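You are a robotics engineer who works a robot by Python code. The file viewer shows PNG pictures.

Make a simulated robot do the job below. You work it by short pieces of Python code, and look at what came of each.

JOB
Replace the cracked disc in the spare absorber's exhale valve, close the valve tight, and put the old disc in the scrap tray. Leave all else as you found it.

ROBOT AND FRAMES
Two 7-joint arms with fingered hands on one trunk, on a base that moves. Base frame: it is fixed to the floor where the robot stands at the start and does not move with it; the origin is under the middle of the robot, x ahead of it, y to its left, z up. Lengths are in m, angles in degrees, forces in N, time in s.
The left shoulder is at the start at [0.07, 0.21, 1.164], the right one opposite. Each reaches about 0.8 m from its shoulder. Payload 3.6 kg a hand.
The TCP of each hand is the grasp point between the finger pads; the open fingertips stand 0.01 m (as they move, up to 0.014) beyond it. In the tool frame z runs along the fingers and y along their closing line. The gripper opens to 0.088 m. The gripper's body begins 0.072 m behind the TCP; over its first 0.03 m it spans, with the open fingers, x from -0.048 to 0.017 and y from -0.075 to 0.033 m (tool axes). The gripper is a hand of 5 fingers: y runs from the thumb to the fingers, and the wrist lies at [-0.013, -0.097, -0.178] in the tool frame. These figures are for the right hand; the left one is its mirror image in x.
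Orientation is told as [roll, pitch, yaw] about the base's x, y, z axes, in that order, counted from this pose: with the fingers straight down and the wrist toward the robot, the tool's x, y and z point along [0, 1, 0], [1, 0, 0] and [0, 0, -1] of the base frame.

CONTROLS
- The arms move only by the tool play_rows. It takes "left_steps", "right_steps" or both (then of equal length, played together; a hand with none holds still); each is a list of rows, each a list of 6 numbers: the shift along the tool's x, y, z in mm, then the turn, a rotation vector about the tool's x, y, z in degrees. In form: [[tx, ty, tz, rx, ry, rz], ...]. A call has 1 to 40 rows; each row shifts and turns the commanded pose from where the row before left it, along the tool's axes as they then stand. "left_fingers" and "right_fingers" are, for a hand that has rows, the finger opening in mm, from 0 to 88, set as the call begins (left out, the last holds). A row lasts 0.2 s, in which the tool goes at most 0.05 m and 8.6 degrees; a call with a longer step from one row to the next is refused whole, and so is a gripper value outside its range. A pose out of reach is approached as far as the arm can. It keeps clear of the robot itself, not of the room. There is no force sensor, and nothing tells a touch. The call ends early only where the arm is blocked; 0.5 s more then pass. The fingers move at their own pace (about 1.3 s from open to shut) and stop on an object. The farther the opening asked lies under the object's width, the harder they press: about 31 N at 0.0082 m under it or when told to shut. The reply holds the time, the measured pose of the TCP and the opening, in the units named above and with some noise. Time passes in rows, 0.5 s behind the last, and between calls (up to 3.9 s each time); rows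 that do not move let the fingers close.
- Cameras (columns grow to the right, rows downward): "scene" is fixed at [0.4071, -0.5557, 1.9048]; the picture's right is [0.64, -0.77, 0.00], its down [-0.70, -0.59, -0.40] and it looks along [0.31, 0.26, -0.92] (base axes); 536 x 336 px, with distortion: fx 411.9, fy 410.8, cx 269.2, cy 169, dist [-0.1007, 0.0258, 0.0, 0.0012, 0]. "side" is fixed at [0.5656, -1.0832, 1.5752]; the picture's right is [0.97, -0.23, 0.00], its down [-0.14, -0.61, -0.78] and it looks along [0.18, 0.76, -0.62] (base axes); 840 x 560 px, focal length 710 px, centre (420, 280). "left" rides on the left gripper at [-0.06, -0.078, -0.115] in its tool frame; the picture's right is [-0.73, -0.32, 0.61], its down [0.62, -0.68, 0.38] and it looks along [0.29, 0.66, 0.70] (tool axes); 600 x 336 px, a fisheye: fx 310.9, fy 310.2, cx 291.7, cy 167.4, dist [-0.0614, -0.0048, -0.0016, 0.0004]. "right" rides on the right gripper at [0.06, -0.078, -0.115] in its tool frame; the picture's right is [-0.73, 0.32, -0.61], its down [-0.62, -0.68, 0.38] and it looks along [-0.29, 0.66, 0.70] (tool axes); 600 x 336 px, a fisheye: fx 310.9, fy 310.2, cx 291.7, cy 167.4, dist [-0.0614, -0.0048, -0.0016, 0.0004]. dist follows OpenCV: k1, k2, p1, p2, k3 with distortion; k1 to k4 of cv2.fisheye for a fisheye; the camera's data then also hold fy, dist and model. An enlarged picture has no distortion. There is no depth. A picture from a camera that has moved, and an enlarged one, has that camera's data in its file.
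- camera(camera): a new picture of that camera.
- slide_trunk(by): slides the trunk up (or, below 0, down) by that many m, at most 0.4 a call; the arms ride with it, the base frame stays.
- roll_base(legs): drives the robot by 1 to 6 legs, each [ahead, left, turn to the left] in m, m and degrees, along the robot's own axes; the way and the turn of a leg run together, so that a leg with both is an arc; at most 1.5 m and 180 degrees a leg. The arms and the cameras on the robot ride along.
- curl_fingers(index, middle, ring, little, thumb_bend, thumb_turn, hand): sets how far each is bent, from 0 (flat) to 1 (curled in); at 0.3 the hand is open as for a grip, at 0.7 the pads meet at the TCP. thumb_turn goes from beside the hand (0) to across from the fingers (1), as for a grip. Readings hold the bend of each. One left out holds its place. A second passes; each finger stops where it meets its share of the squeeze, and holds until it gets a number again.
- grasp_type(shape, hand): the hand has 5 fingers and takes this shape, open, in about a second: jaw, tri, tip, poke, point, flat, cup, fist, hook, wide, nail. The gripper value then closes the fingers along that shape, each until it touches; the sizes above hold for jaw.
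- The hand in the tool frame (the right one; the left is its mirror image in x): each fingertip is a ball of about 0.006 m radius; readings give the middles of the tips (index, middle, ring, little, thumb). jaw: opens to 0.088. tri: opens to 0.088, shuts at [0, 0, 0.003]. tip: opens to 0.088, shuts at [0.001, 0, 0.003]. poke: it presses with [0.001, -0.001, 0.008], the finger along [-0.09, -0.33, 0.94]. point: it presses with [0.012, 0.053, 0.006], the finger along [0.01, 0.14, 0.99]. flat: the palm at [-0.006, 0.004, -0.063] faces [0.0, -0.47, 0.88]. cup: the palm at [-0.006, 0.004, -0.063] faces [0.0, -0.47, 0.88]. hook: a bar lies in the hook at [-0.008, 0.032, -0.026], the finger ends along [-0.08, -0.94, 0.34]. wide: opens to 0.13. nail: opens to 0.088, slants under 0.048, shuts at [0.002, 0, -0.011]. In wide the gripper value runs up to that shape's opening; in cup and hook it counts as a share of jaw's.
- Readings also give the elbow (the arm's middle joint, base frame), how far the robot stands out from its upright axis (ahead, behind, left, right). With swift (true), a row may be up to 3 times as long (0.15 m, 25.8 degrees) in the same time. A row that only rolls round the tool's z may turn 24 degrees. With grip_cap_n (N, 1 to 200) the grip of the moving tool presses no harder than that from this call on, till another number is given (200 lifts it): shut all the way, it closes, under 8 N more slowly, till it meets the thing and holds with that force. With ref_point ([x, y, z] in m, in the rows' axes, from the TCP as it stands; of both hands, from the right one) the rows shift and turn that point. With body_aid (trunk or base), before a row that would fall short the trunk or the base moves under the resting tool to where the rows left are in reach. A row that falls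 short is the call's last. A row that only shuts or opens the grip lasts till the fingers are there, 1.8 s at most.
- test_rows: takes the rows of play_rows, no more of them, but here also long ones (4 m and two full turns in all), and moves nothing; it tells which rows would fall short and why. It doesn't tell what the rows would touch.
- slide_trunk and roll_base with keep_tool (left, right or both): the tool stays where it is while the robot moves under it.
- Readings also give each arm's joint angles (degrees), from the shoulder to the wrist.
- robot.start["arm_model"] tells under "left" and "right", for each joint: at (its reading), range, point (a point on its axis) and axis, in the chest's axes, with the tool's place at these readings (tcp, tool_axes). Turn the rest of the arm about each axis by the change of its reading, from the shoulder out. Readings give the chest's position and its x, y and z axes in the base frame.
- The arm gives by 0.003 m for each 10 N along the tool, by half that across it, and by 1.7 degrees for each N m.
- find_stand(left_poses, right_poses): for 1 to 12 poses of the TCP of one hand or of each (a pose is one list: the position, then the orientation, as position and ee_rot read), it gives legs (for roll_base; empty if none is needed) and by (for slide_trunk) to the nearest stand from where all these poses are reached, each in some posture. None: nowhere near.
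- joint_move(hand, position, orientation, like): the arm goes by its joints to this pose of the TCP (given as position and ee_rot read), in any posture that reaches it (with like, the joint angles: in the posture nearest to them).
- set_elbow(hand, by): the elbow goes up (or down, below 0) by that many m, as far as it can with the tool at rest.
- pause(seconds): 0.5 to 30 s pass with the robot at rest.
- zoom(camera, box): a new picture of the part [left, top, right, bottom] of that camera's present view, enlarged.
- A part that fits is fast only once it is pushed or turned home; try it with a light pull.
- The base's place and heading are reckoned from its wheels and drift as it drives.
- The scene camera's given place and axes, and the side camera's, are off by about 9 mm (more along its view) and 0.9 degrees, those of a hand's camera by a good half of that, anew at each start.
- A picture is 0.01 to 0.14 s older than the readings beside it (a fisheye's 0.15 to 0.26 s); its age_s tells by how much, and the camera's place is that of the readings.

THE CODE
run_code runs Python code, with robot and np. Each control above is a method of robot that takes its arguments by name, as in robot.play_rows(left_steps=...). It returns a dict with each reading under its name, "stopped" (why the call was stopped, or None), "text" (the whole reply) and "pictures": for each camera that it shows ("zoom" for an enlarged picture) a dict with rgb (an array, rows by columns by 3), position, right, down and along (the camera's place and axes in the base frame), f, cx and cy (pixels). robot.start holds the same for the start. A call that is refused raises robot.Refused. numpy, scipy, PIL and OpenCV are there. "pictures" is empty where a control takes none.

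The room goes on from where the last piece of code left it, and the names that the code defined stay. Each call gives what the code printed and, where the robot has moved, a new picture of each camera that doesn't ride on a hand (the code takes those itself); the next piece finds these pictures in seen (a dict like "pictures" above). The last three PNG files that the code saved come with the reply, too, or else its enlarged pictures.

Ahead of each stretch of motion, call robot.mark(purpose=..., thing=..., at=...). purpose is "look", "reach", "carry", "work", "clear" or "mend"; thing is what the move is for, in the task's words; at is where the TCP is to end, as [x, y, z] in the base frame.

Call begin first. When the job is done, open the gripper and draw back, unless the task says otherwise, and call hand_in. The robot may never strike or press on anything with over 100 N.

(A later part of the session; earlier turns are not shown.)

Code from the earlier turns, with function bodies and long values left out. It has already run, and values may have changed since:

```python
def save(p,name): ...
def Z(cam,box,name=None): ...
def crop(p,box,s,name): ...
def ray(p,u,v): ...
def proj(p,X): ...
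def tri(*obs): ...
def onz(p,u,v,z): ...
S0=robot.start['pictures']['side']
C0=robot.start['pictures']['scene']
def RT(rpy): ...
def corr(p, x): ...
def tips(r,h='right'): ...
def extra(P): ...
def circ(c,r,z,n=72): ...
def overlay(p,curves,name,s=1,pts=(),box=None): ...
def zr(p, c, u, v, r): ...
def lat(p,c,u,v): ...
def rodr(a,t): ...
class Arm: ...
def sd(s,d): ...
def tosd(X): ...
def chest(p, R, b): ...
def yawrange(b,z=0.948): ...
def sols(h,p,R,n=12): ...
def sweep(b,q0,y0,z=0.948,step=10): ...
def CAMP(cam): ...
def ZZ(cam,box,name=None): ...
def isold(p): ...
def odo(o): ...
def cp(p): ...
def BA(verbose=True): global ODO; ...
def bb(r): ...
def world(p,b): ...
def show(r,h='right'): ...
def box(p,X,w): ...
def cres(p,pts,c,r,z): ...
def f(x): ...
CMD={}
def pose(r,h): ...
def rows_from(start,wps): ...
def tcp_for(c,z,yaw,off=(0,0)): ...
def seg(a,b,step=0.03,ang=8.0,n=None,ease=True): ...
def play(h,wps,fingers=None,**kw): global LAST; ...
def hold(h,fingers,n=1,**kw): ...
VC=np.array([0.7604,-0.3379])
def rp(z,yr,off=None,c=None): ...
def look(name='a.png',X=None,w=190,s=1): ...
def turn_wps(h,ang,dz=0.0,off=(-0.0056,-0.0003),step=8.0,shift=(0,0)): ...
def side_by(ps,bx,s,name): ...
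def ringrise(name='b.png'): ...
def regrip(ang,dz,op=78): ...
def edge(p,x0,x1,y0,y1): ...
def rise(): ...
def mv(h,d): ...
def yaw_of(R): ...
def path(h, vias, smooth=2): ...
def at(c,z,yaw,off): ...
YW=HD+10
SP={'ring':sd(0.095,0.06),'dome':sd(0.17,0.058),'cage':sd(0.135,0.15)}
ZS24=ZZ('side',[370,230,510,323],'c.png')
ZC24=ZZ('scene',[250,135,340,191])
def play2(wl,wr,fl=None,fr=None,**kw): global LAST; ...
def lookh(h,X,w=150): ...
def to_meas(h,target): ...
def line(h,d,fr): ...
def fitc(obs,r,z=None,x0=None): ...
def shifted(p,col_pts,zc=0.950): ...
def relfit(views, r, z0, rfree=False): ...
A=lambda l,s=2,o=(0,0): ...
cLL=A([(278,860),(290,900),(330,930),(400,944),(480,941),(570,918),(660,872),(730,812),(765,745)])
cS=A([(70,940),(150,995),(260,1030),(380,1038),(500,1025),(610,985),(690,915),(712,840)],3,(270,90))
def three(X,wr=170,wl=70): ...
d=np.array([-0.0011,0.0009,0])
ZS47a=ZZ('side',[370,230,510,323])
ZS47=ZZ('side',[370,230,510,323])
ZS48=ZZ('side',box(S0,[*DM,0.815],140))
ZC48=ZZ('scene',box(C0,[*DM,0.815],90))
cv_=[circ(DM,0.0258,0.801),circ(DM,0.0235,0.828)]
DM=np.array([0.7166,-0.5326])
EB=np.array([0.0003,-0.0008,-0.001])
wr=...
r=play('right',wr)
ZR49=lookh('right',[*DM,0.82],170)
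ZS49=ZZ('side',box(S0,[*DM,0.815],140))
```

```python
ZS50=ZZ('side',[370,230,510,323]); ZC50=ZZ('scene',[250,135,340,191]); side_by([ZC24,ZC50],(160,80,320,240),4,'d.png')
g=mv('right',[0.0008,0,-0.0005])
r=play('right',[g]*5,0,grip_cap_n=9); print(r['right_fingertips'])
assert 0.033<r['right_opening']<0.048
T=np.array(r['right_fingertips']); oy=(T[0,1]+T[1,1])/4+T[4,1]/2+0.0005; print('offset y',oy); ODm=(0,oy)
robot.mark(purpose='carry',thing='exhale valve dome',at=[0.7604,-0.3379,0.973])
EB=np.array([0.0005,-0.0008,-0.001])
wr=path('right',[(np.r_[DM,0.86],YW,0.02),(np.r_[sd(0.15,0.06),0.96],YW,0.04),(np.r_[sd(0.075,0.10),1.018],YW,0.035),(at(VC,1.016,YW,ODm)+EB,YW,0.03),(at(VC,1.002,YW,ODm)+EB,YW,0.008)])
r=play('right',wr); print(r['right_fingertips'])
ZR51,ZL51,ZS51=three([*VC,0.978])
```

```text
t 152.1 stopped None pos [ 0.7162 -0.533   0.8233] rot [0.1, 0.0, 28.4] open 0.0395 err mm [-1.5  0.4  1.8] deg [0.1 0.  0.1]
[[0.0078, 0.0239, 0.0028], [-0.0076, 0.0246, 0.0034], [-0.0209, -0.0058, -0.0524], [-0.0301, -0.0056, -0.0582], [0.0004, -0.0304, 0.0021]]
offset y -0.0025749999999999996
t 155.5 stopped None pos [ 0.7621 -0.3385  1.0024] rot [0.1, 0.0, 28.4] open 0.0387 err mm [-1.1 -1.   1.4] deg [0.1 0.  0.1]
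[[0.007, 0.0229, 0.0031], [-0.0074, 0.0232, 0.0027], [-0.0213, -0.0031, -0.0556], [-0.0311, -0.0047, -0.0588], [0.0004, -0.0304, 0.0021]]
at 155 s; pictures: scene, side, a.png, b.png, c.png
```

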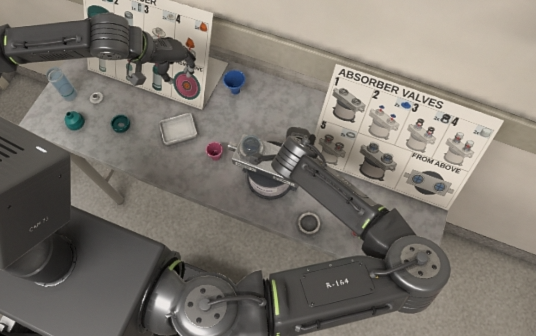

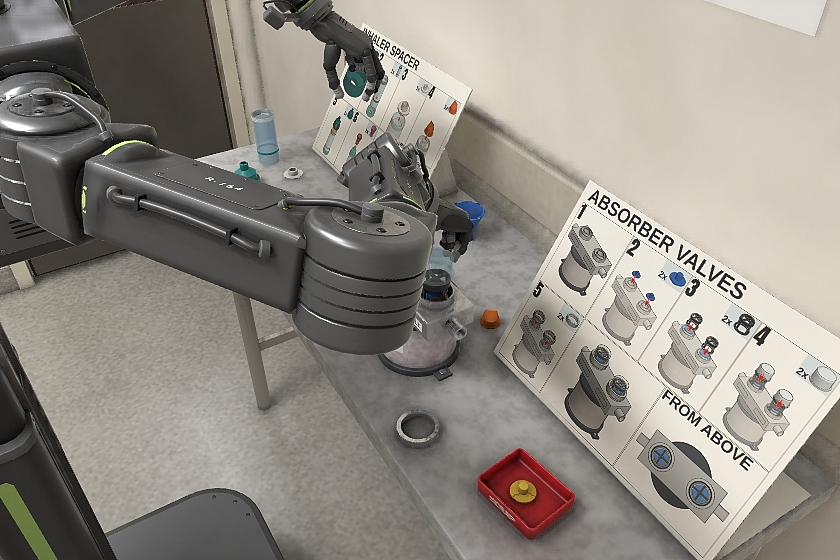

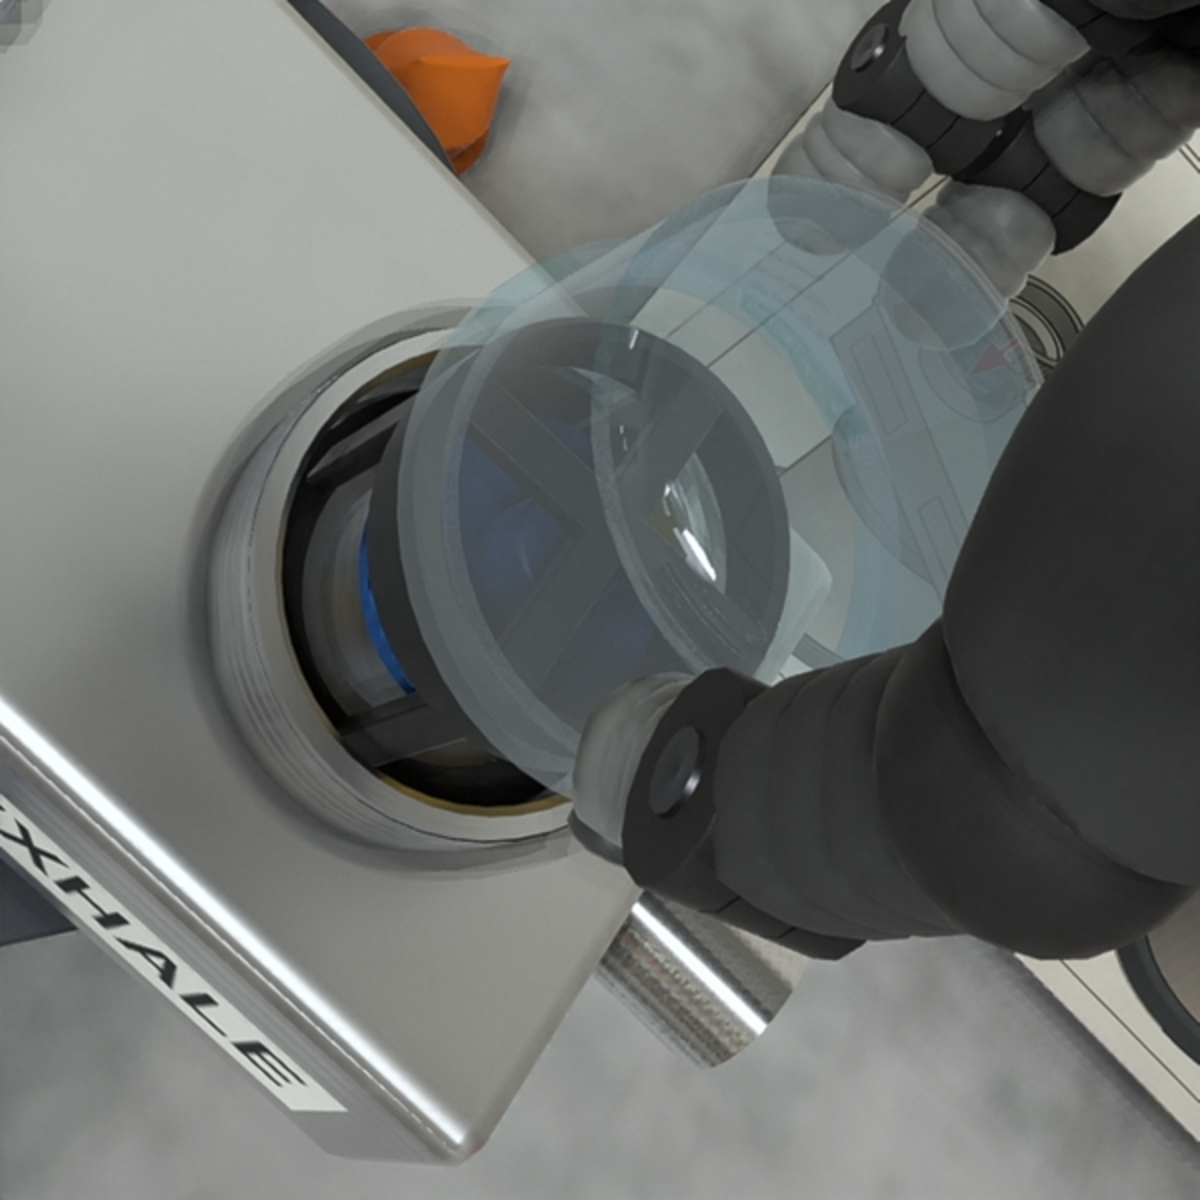

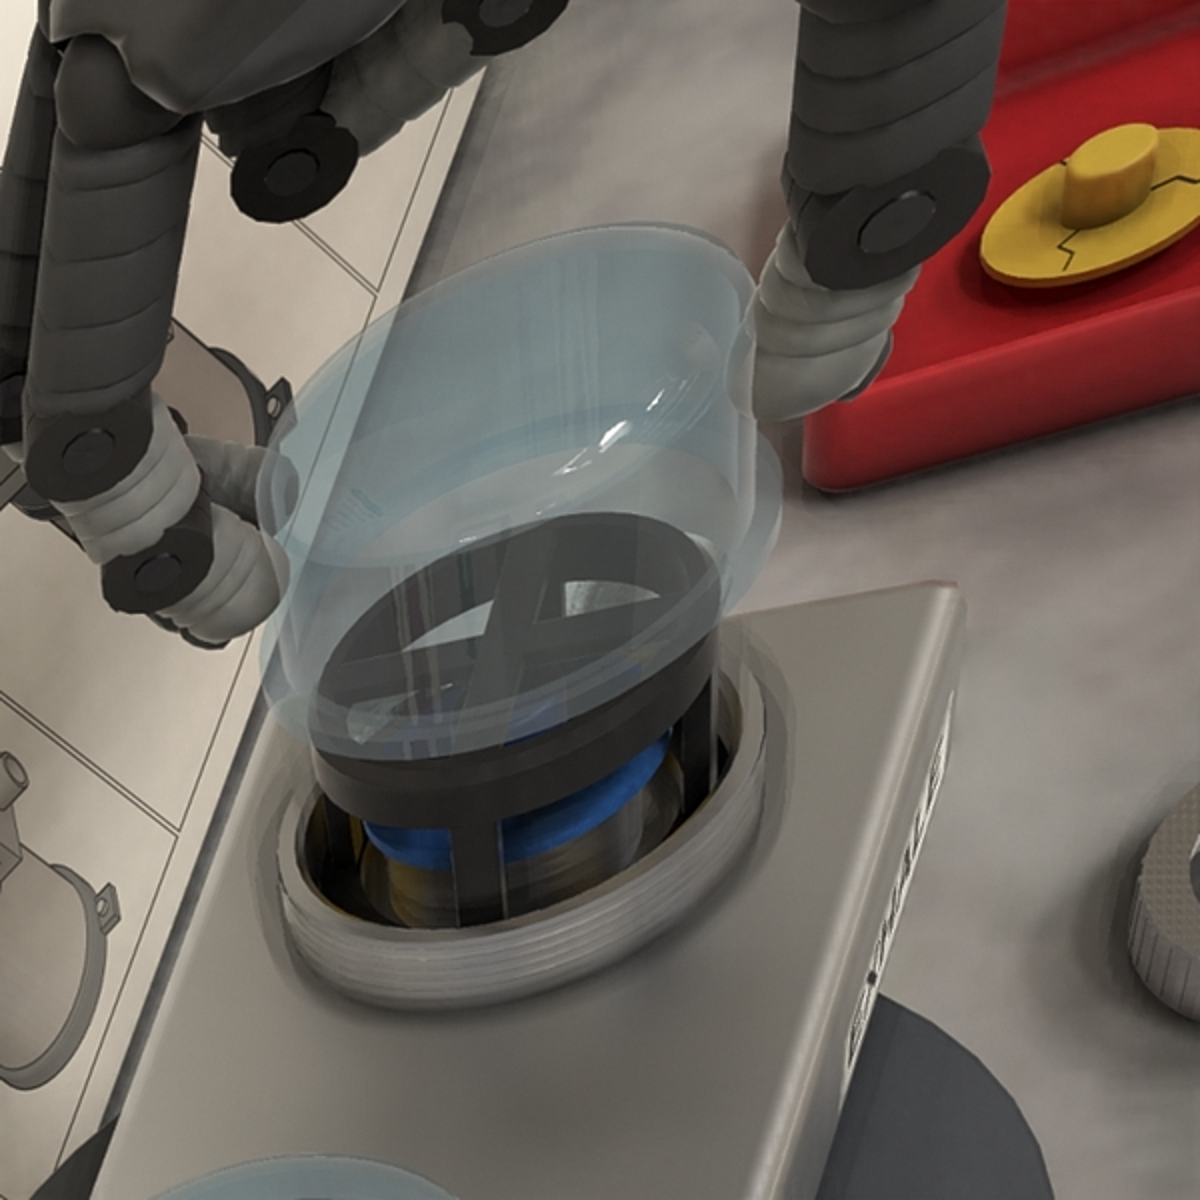

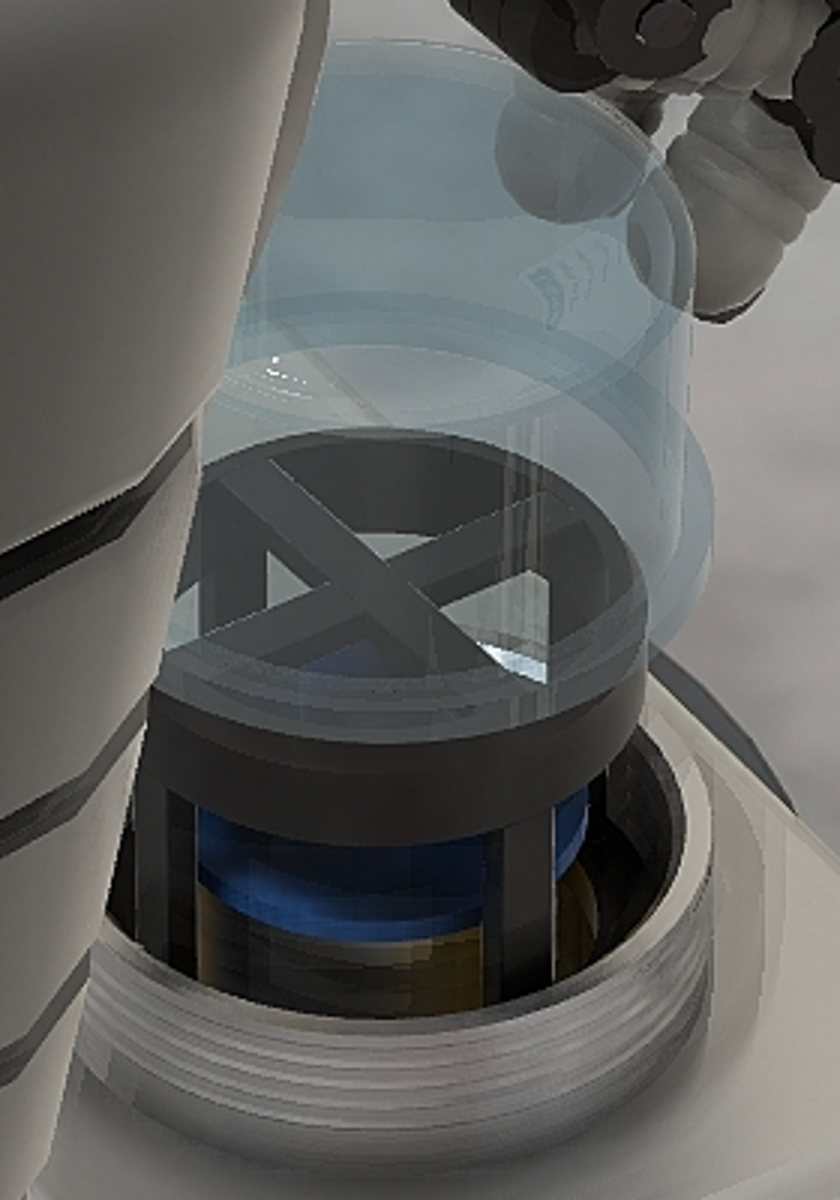

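```python
cR=A([(255,570),(265,485),(303,410),(365,358),(263,655),(298,742),(360,805),(425,835),(495,842)])
cLq=cLL-[1,0]
x=relfit([(ZR51,A([(398,500),(405,430),(430,360),(405,570),(435,660),(490,740),(560,790)]),cR),
(ZL51,A([(270,705),(310,745),(380,760),(460,755),(560,725),(650,677),(720,620),(765,560)]),cLq),
(ZS51,A([(155,688),(250,728),(380,744),(500,730),(600,690),(680,625),(712,550)],3,(270,90)),cS)],0.0258,0.980,True)
xc=relfit([(ZR51,A([(368,520),(372,470),(372,590),(400,660),(450,730),(500,757)]),cR),
(ZL51,A([(320,790),(360,818),(430,829),(520,816),(600,780),(670,730),(712,680)]),cLq),
(ZS51,A([(160,785),(260,830),(380,845),(490,830),(580,793),(640,725)],3,(270,90)),cS)],0.021,0.965)
```

```text
collar offsets [(array([-0.2,  0.8]), 0.25), (array([-1.5,  0.5]), 0.27), (array([-1.1,  0.3]), 0.52)]
part - axis mm [-0.12 -2.  ] z,r [0.9809 0.0256] rms 0.41
collar offsets [(array([-0.2,  0.8]), 0.25), (array([-1.5,  0.5]), 0.27), (array([-1.1,  0.3]), 0.52)]
part - axis mm [-0.32 -0.38] z,r [0.9656] rms 0.29
at 155 s; pictures: none, as the robot has not moved
```

```python
d=np.array([-0.0001,0.0016,0])
r=play('right',[mv('right',d+[0,0,dz]) for dz in(-0.0005,-0.003,-0.0055,-0.008,-0.011,-0.015,-0.019,-0.023,-0.026)]); print(r['right_fingertips'])
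ZR52,ZL52,ZS52=three([*VC,0.965])
```

```text
t 157.6 stopped None pos [ 0.7612 -0.3336  0.977 ] rot [0.1, 0.0, 28.4] open 0.039 err mm [-1.9  2.3  2. ] deg [0.1 0.  0.1]
[[0.007, 0.0229, 0.0031], [-0.0074, 0.0232, 0.0027], [-0.0213, -0.0031, -0.0556], [-0.0311, -0.0047, -0.0588], [0.0004, -0.0304, 0.0021]]
at 158 s; pictures: scene, side, a.png, b.png, c.png
```

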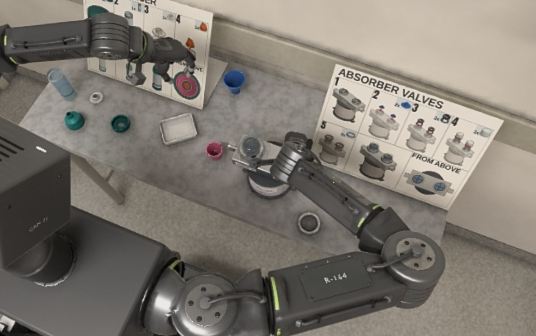

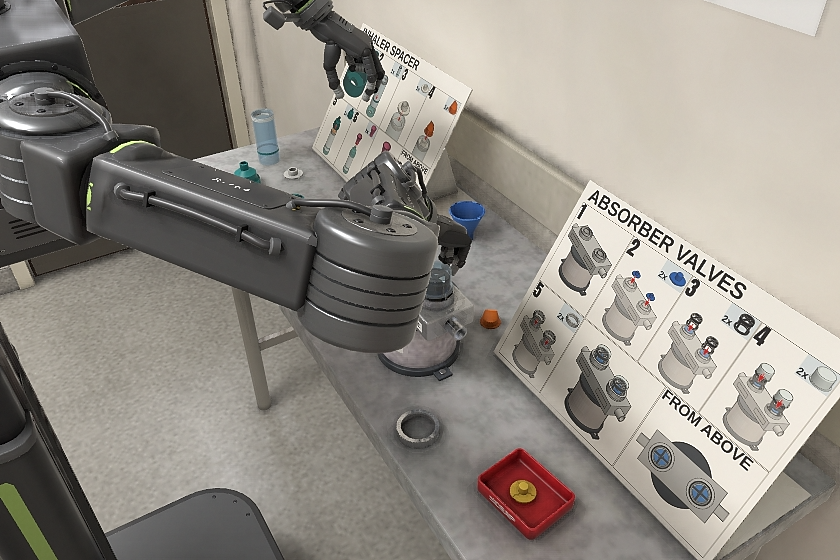

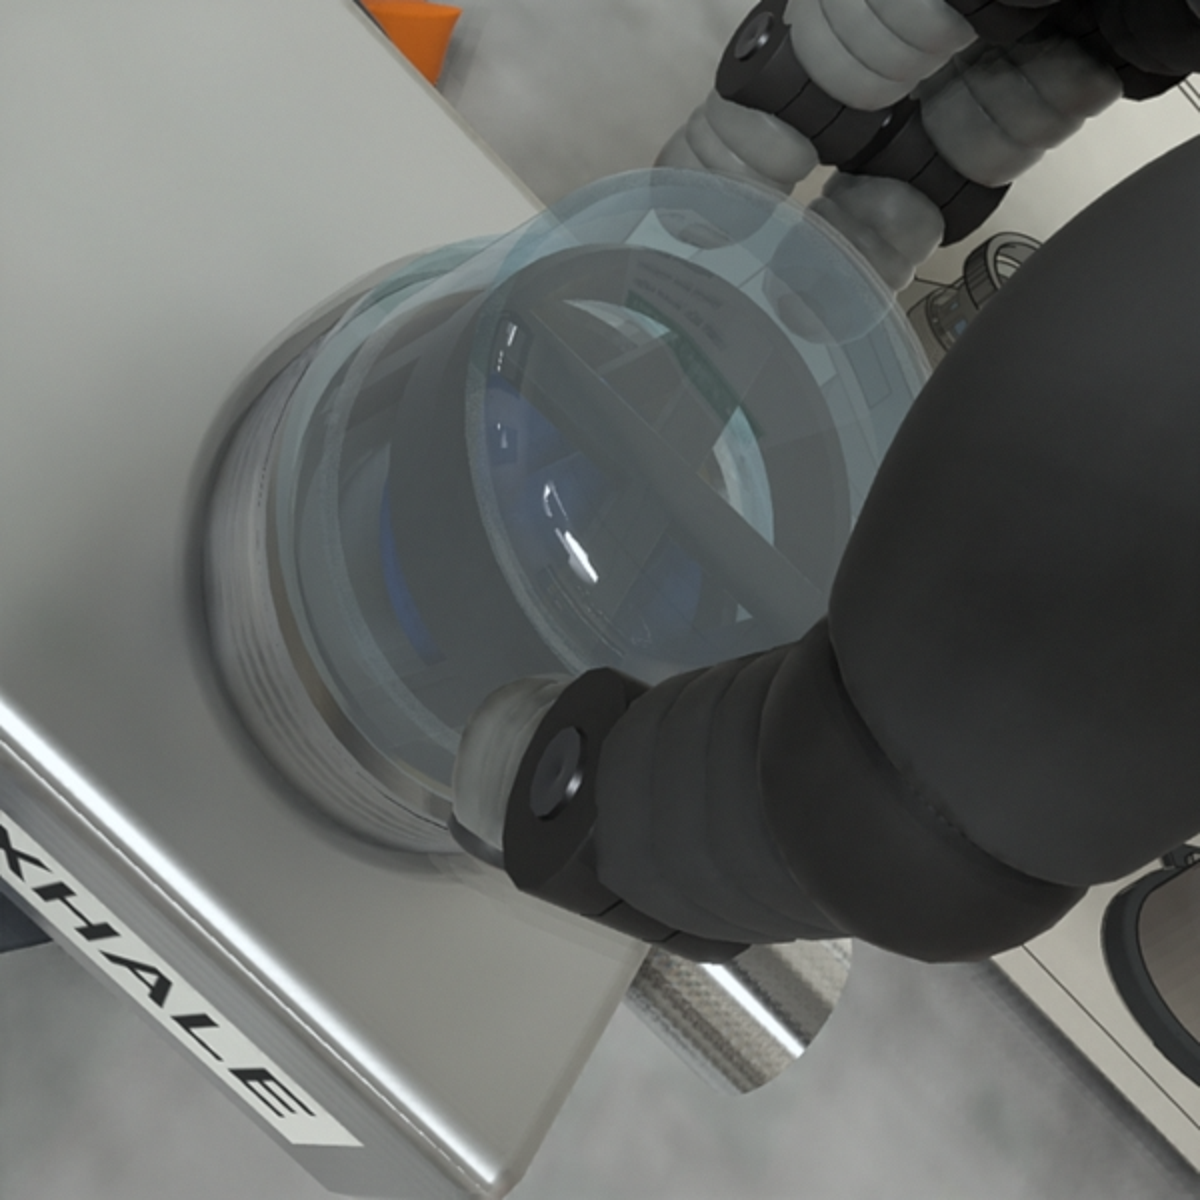

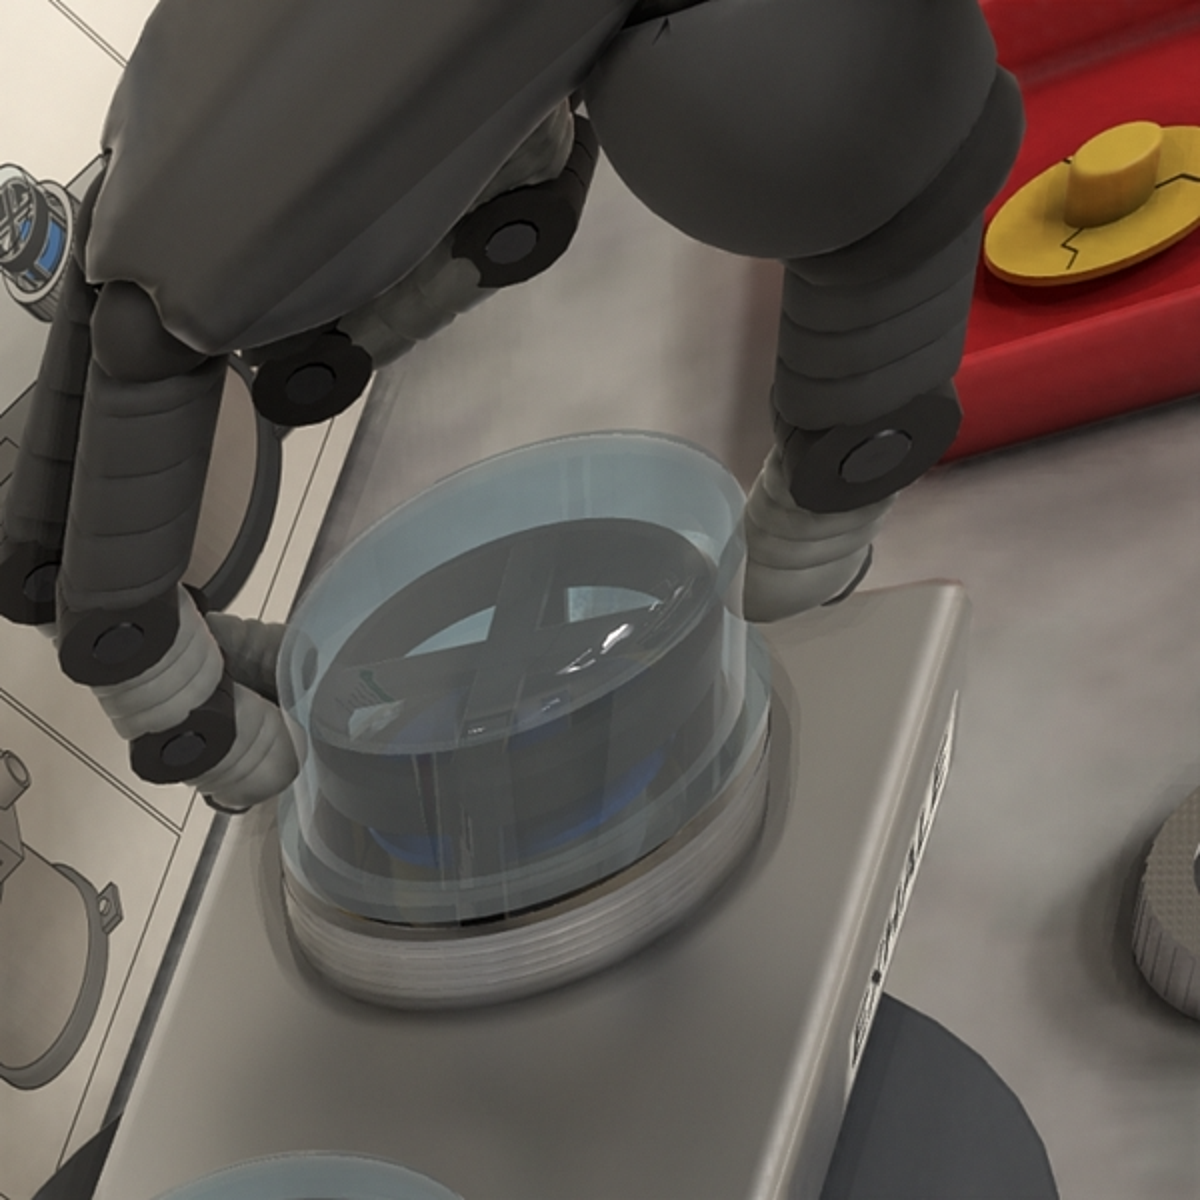

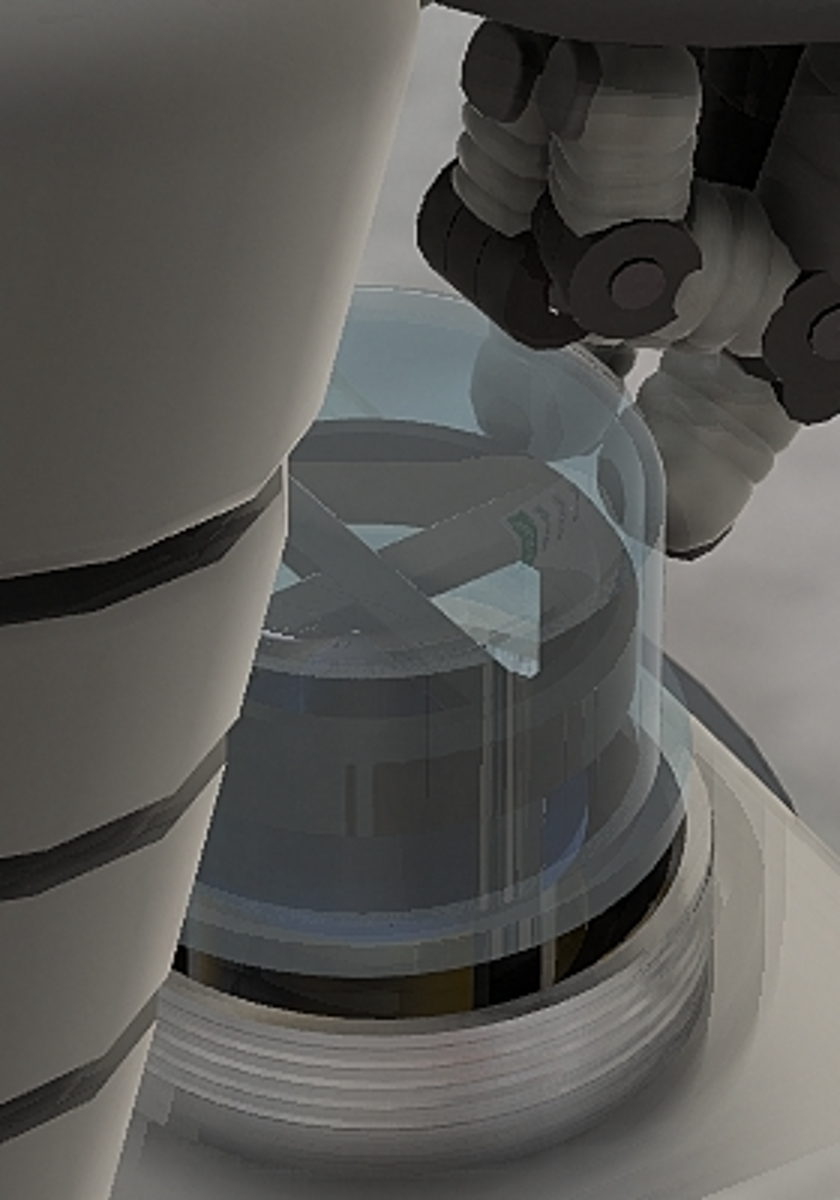

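```python
x=relfit([(ZR52,A([(274,500),(283,420),(312,350),(283,580),(315,665),(370,745),(440,796)]),A([(256,560),(268,465),(300,380),(263,640),(298,730),(360,800),(440,843)])),
(ZL52,A([(282,855),(320,900),(400,921),(480,917),(570,890),(660,843),(730,780),(768,710)]),cLL+[1.5,-0.5]),
(ZS52,A([(180,943),(270,968),(360,975),(470,962),(570,923),(650,860),(690,770)],3,(270,90)),cS)],0.0256,0.955)
```

```text
collar offsets [(array([-1.,  1.]), 0.28), (array([-1.9,  0.3]), 0.25), (array([-1.1,  0.3]), 0.52)]
part - axis mm [-0.41  1.46] z,r [0.9558] rms 0.49
at 158 s; pictures: none, as the robot has not moved
```

```python
r=play('right',line('right',np.array([0.0005,-0.0012,-0.0056]),(0.25,0.55,0.85,1)))
ZR53,ZL53,ZS53=three([*VC,0.965])
```

```text
t 158.9 stopped None pos [ 0.763  -0.3339  0.9722] rot [0.1, -0.1, 28.4] open 0.0388 err mm [-0.6  3.2  2.8] deg [ 0.1 -0.   0.1]
at 159 s; pictures: scene, side, a.png, b.png, c.png
```

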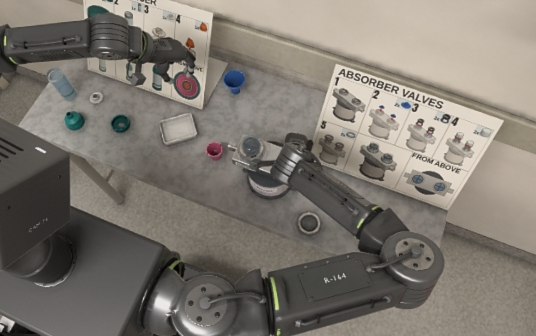

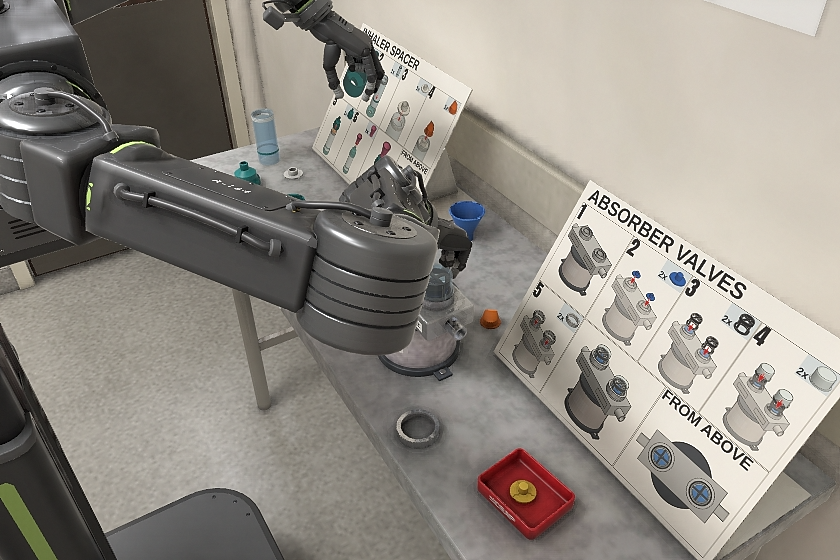

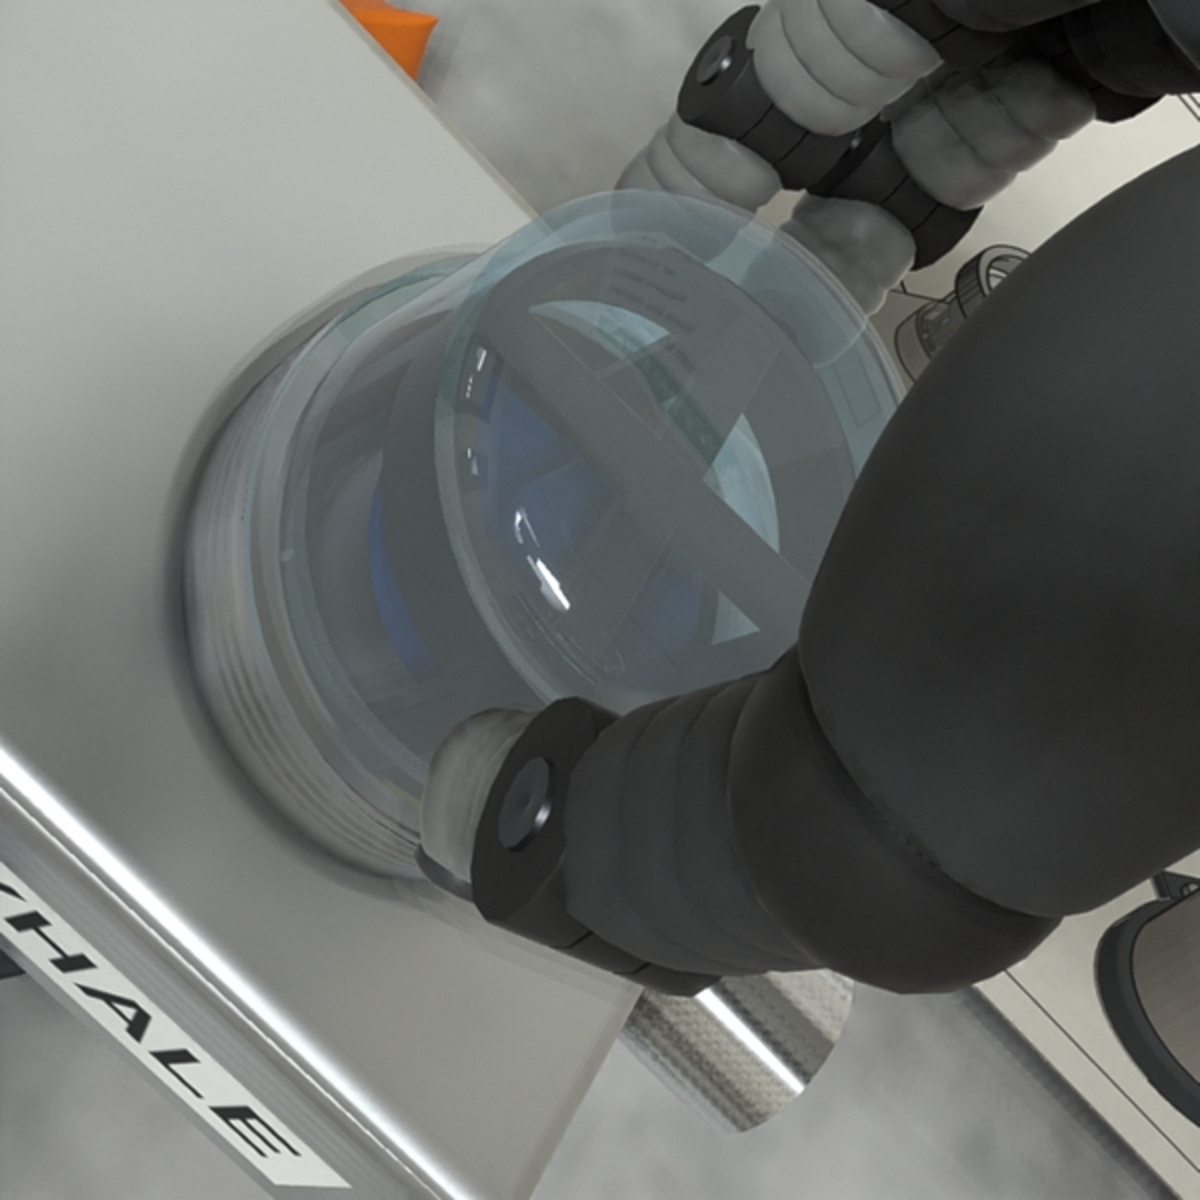

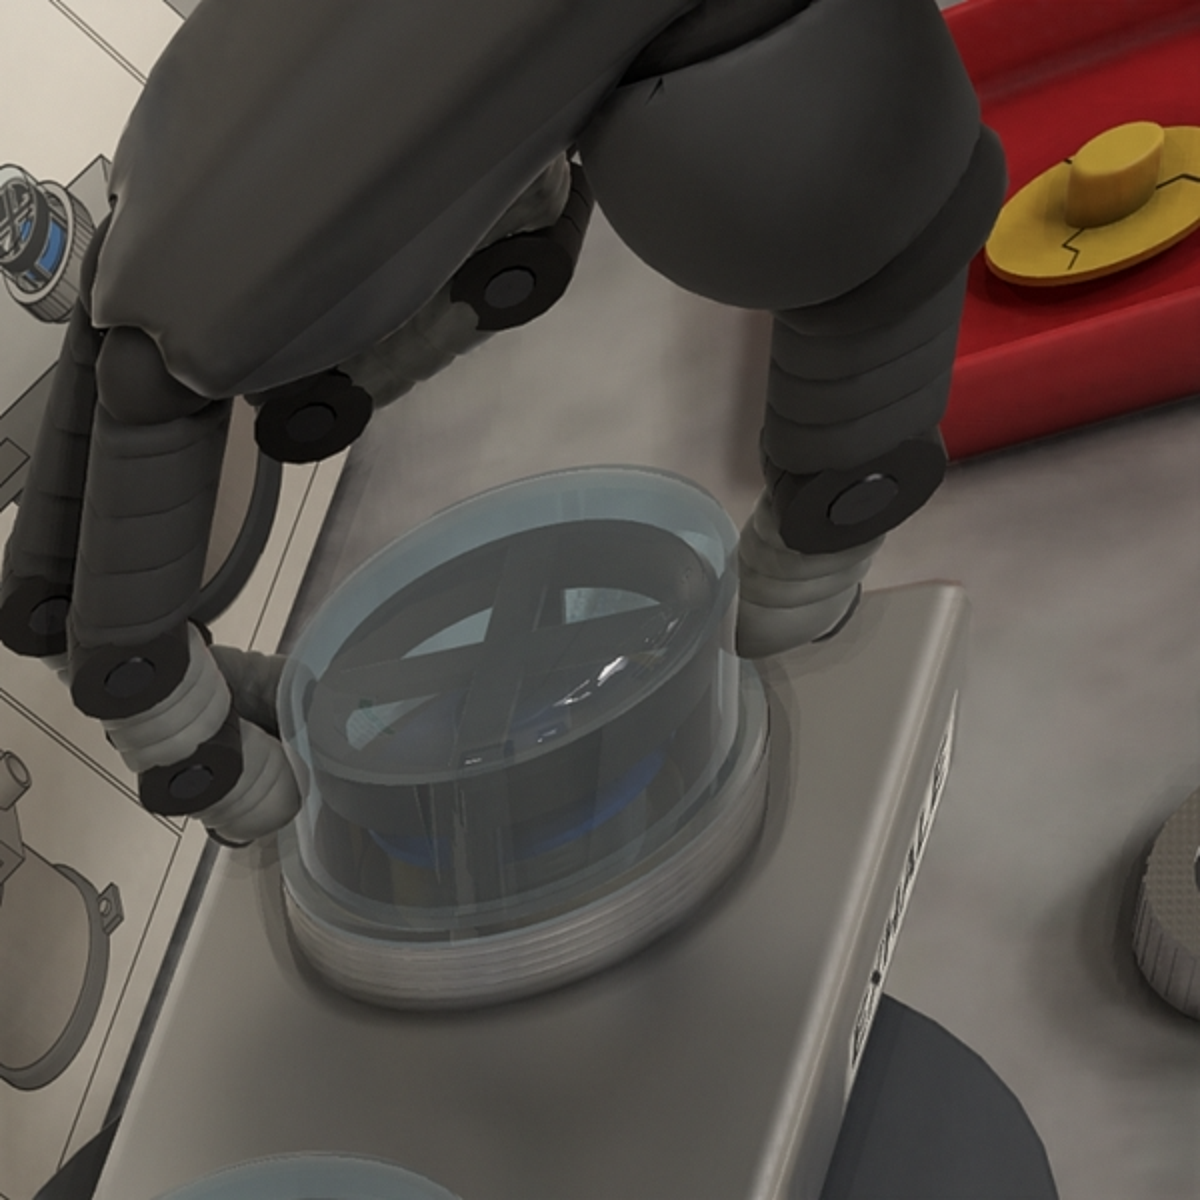

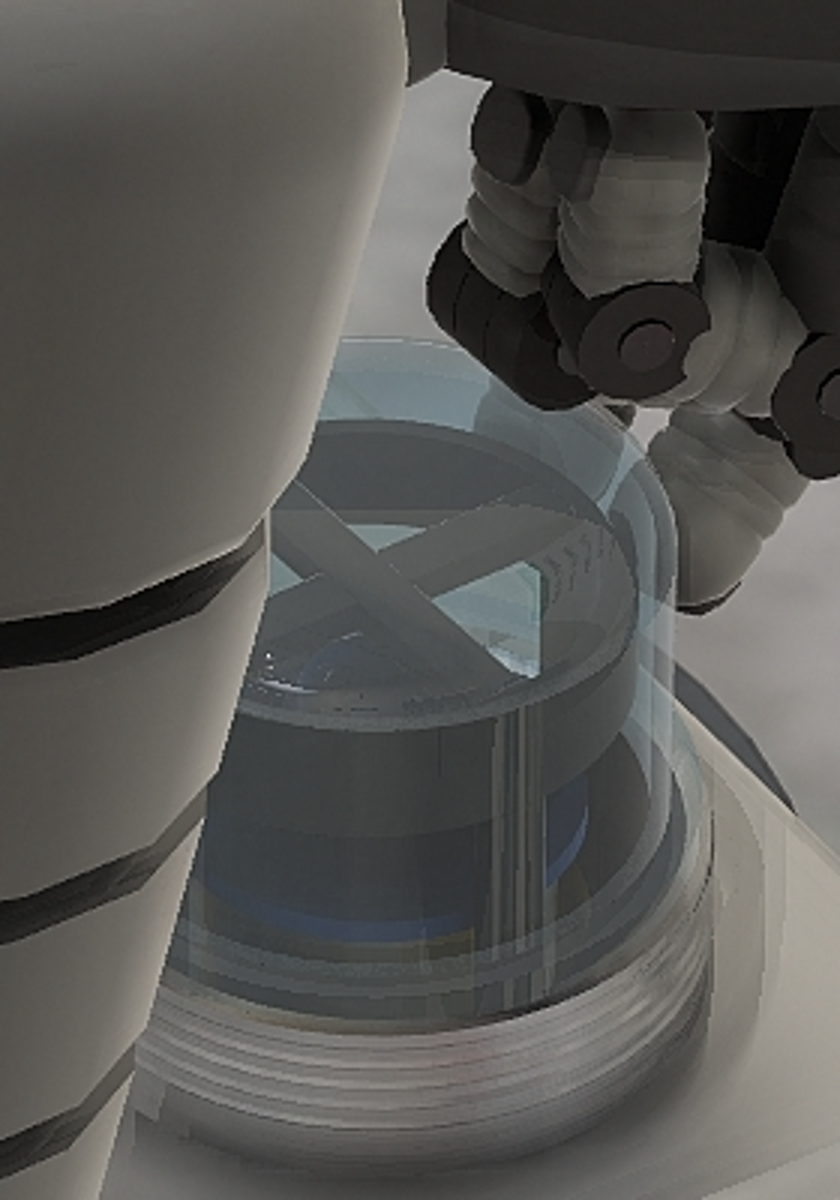

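```python
RG=SP['ring'].copy()
ZS54=ZZ('side',box(S0,[*RG,0.81],140)); ZC54=ZZ('scene',box(C0,[*RG,0.81],90))
cv_=[circ(RG,0.0298,0.815),circ(RG,0.0298,0.801)]
overlay(ZS54,cv_,'b.png',2,box=(250,130,590,430)); overlay(ZC54,cv_,'c.png',3,box=(170,70,370,270))
robot.mark(purpose='clear',thing='exhale valve dome',at=[0.75,-0.36,1.025])
g=CMD['right']
wr=[g,g]+path('right',[(np.r_[g[0][:2],1.005],YW,0.018),(np.r_[sd(0.06,0.095),1.025],YW,0.035)])
r=play('right',wr,72)
r=robot.grasp_type(shape='jaw',hand='right'); LAST=r; print(r['right_fingertips'])
ZL54=lookh('left',[*VC,0.965],60); crop(ZL54,(0,0,600,600),2,'a.png')
```

```text
t 162.2 stopped None pos [ 0.7286 -0.4096  1.027 ] rot [0.1, -0.2, 28.4] open 0.073 err mm [-0.6  1.3  2. ] deg [ 0.2 -0.1  0.1]
[[0.0049, 0.0489, 0.0021], [-0.0092, 0.0501, 0.0029], [-0.0223, 0.0462, 0.0008], [-0.0362, 0.0389, -0.0116], [0.0001, -0.0494, 0.0009]]
at 163 s; pictures: scene, side, b.png, c.png, a.png
```

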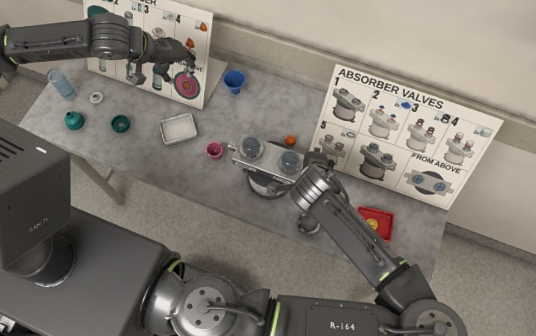

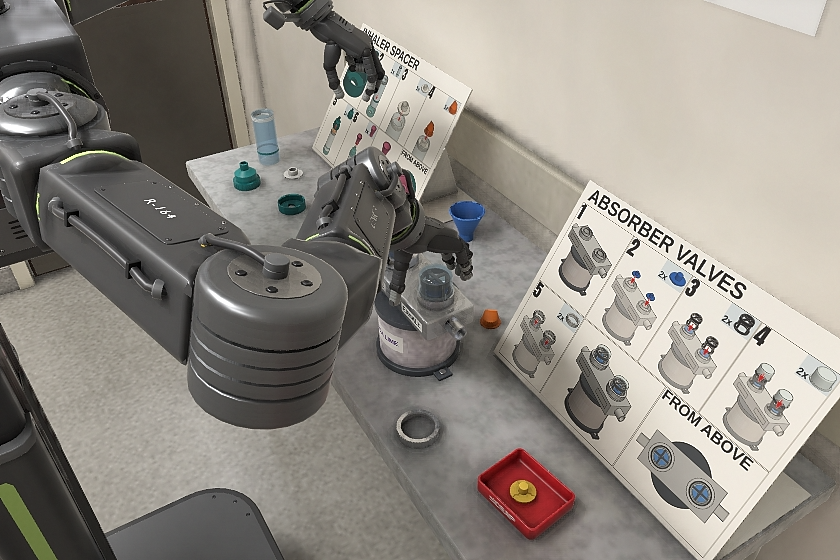

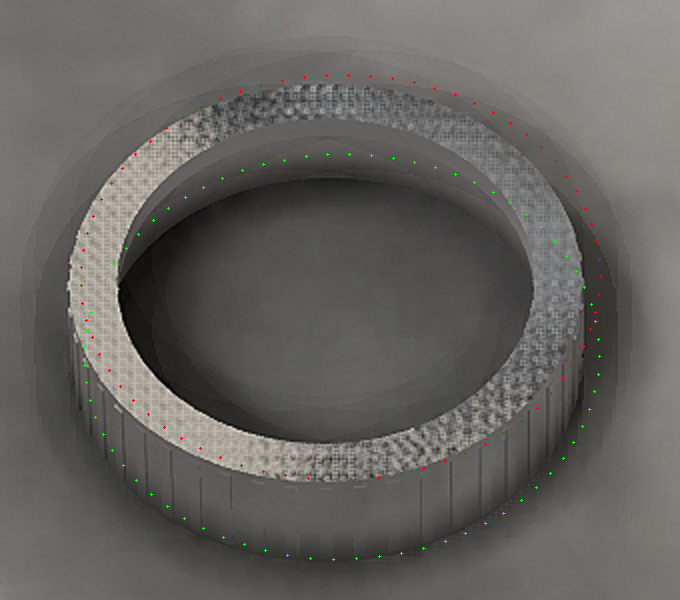

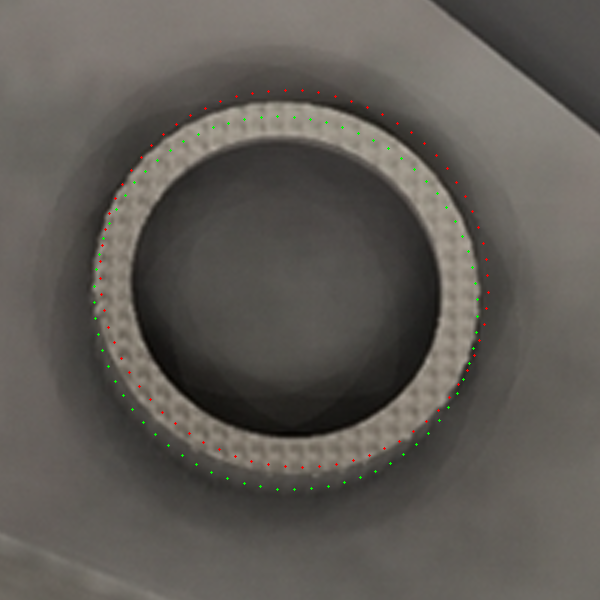

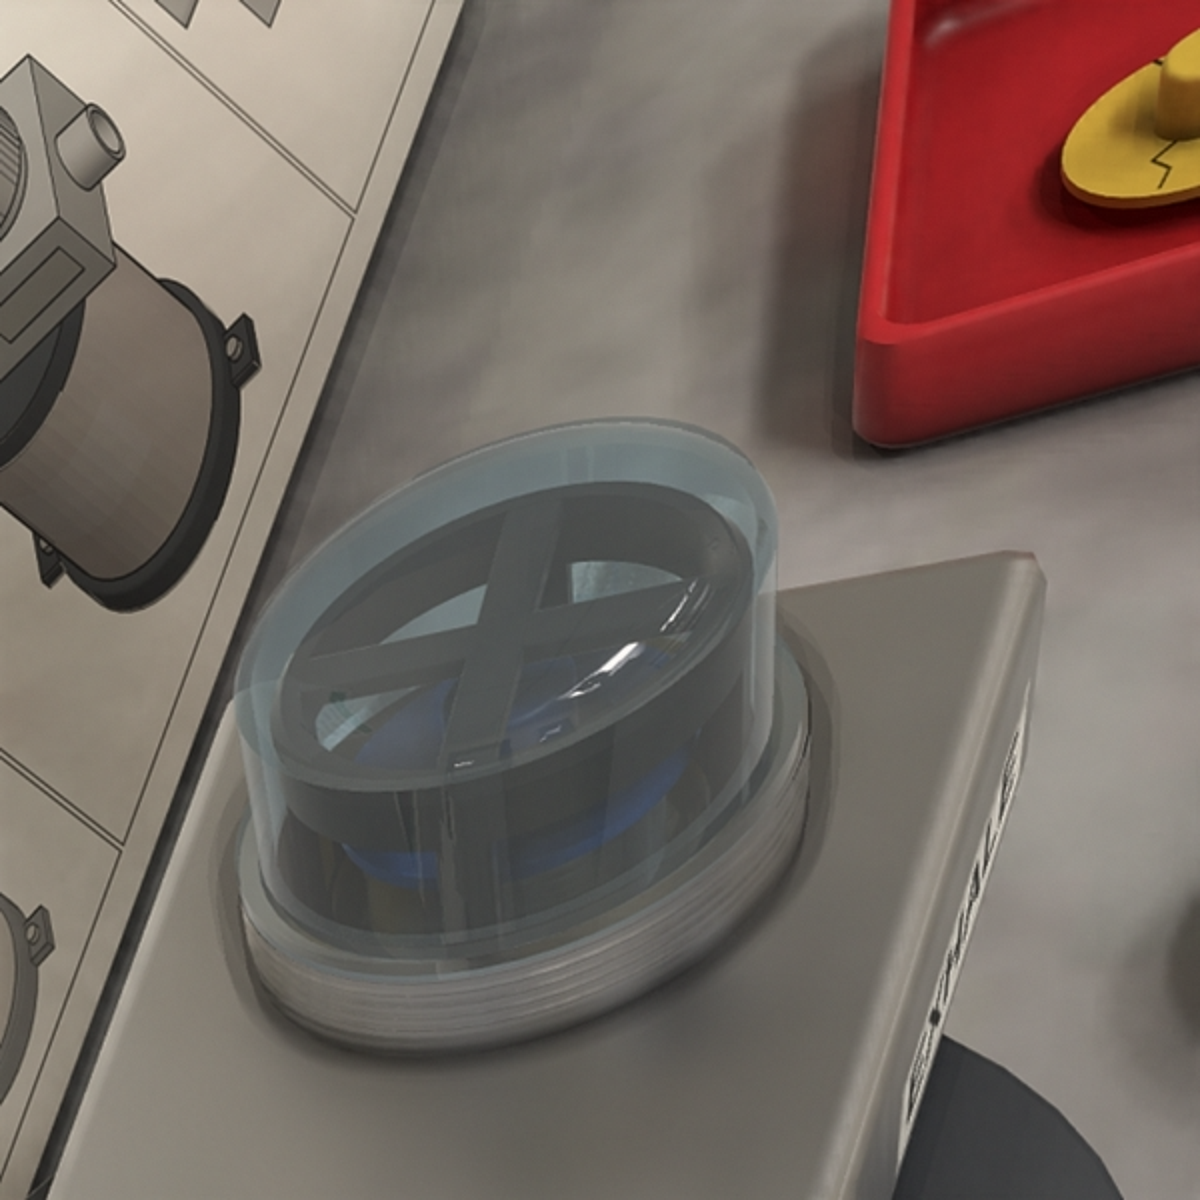

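```python
RG=np.array([0.7052,-0.4554]); OR=(-0.0065,0)
robot.mark(purpose='reach',thing='exhale valve ring',at=[float(x) for x in at(RG,0.813,YW,OR)])
EB=np.array([0.0008,-0.0008,-0.001])
wr=path('right',[(at(RG,0.97,YW,OR),YW,0.035),(at(RG,0.855,YW,OR)+EB,YW,0.04),(at(RG,0.8135,YW,OR)+EB,YW,0.014)])
r=play('right',wr,78)
ZR55=lookh('right',[*RG,0.815],190); overlay(ZR55,[circ(RG,0.0298,0.815),circ(RG,0.0298,0.801)],'a.png',1,pts=tips(r))
ZS55=ZZ('side',box(S0,[*RG,0.81],140)); overlay(ZS55,[],'b.png',1,pts=tips(r))
ZS56=ZZ('side',[370,230,510,323]); ZC56=ZZ('scene',[250,135,340,191]); crop(ZS56,(260,190,540,490),3,'c.png')
```

```text
t 165.5 stopped None pos [ 0.702  -0.4501  0.8123] rot [0.2, 0.0, 28.4] open 0.0784 err mm [-0.9  0.4 -0.2] deg [0.2 0.1 0.1]
at 165 s; pictures: scene, side, a.png, b.png, c.png
```

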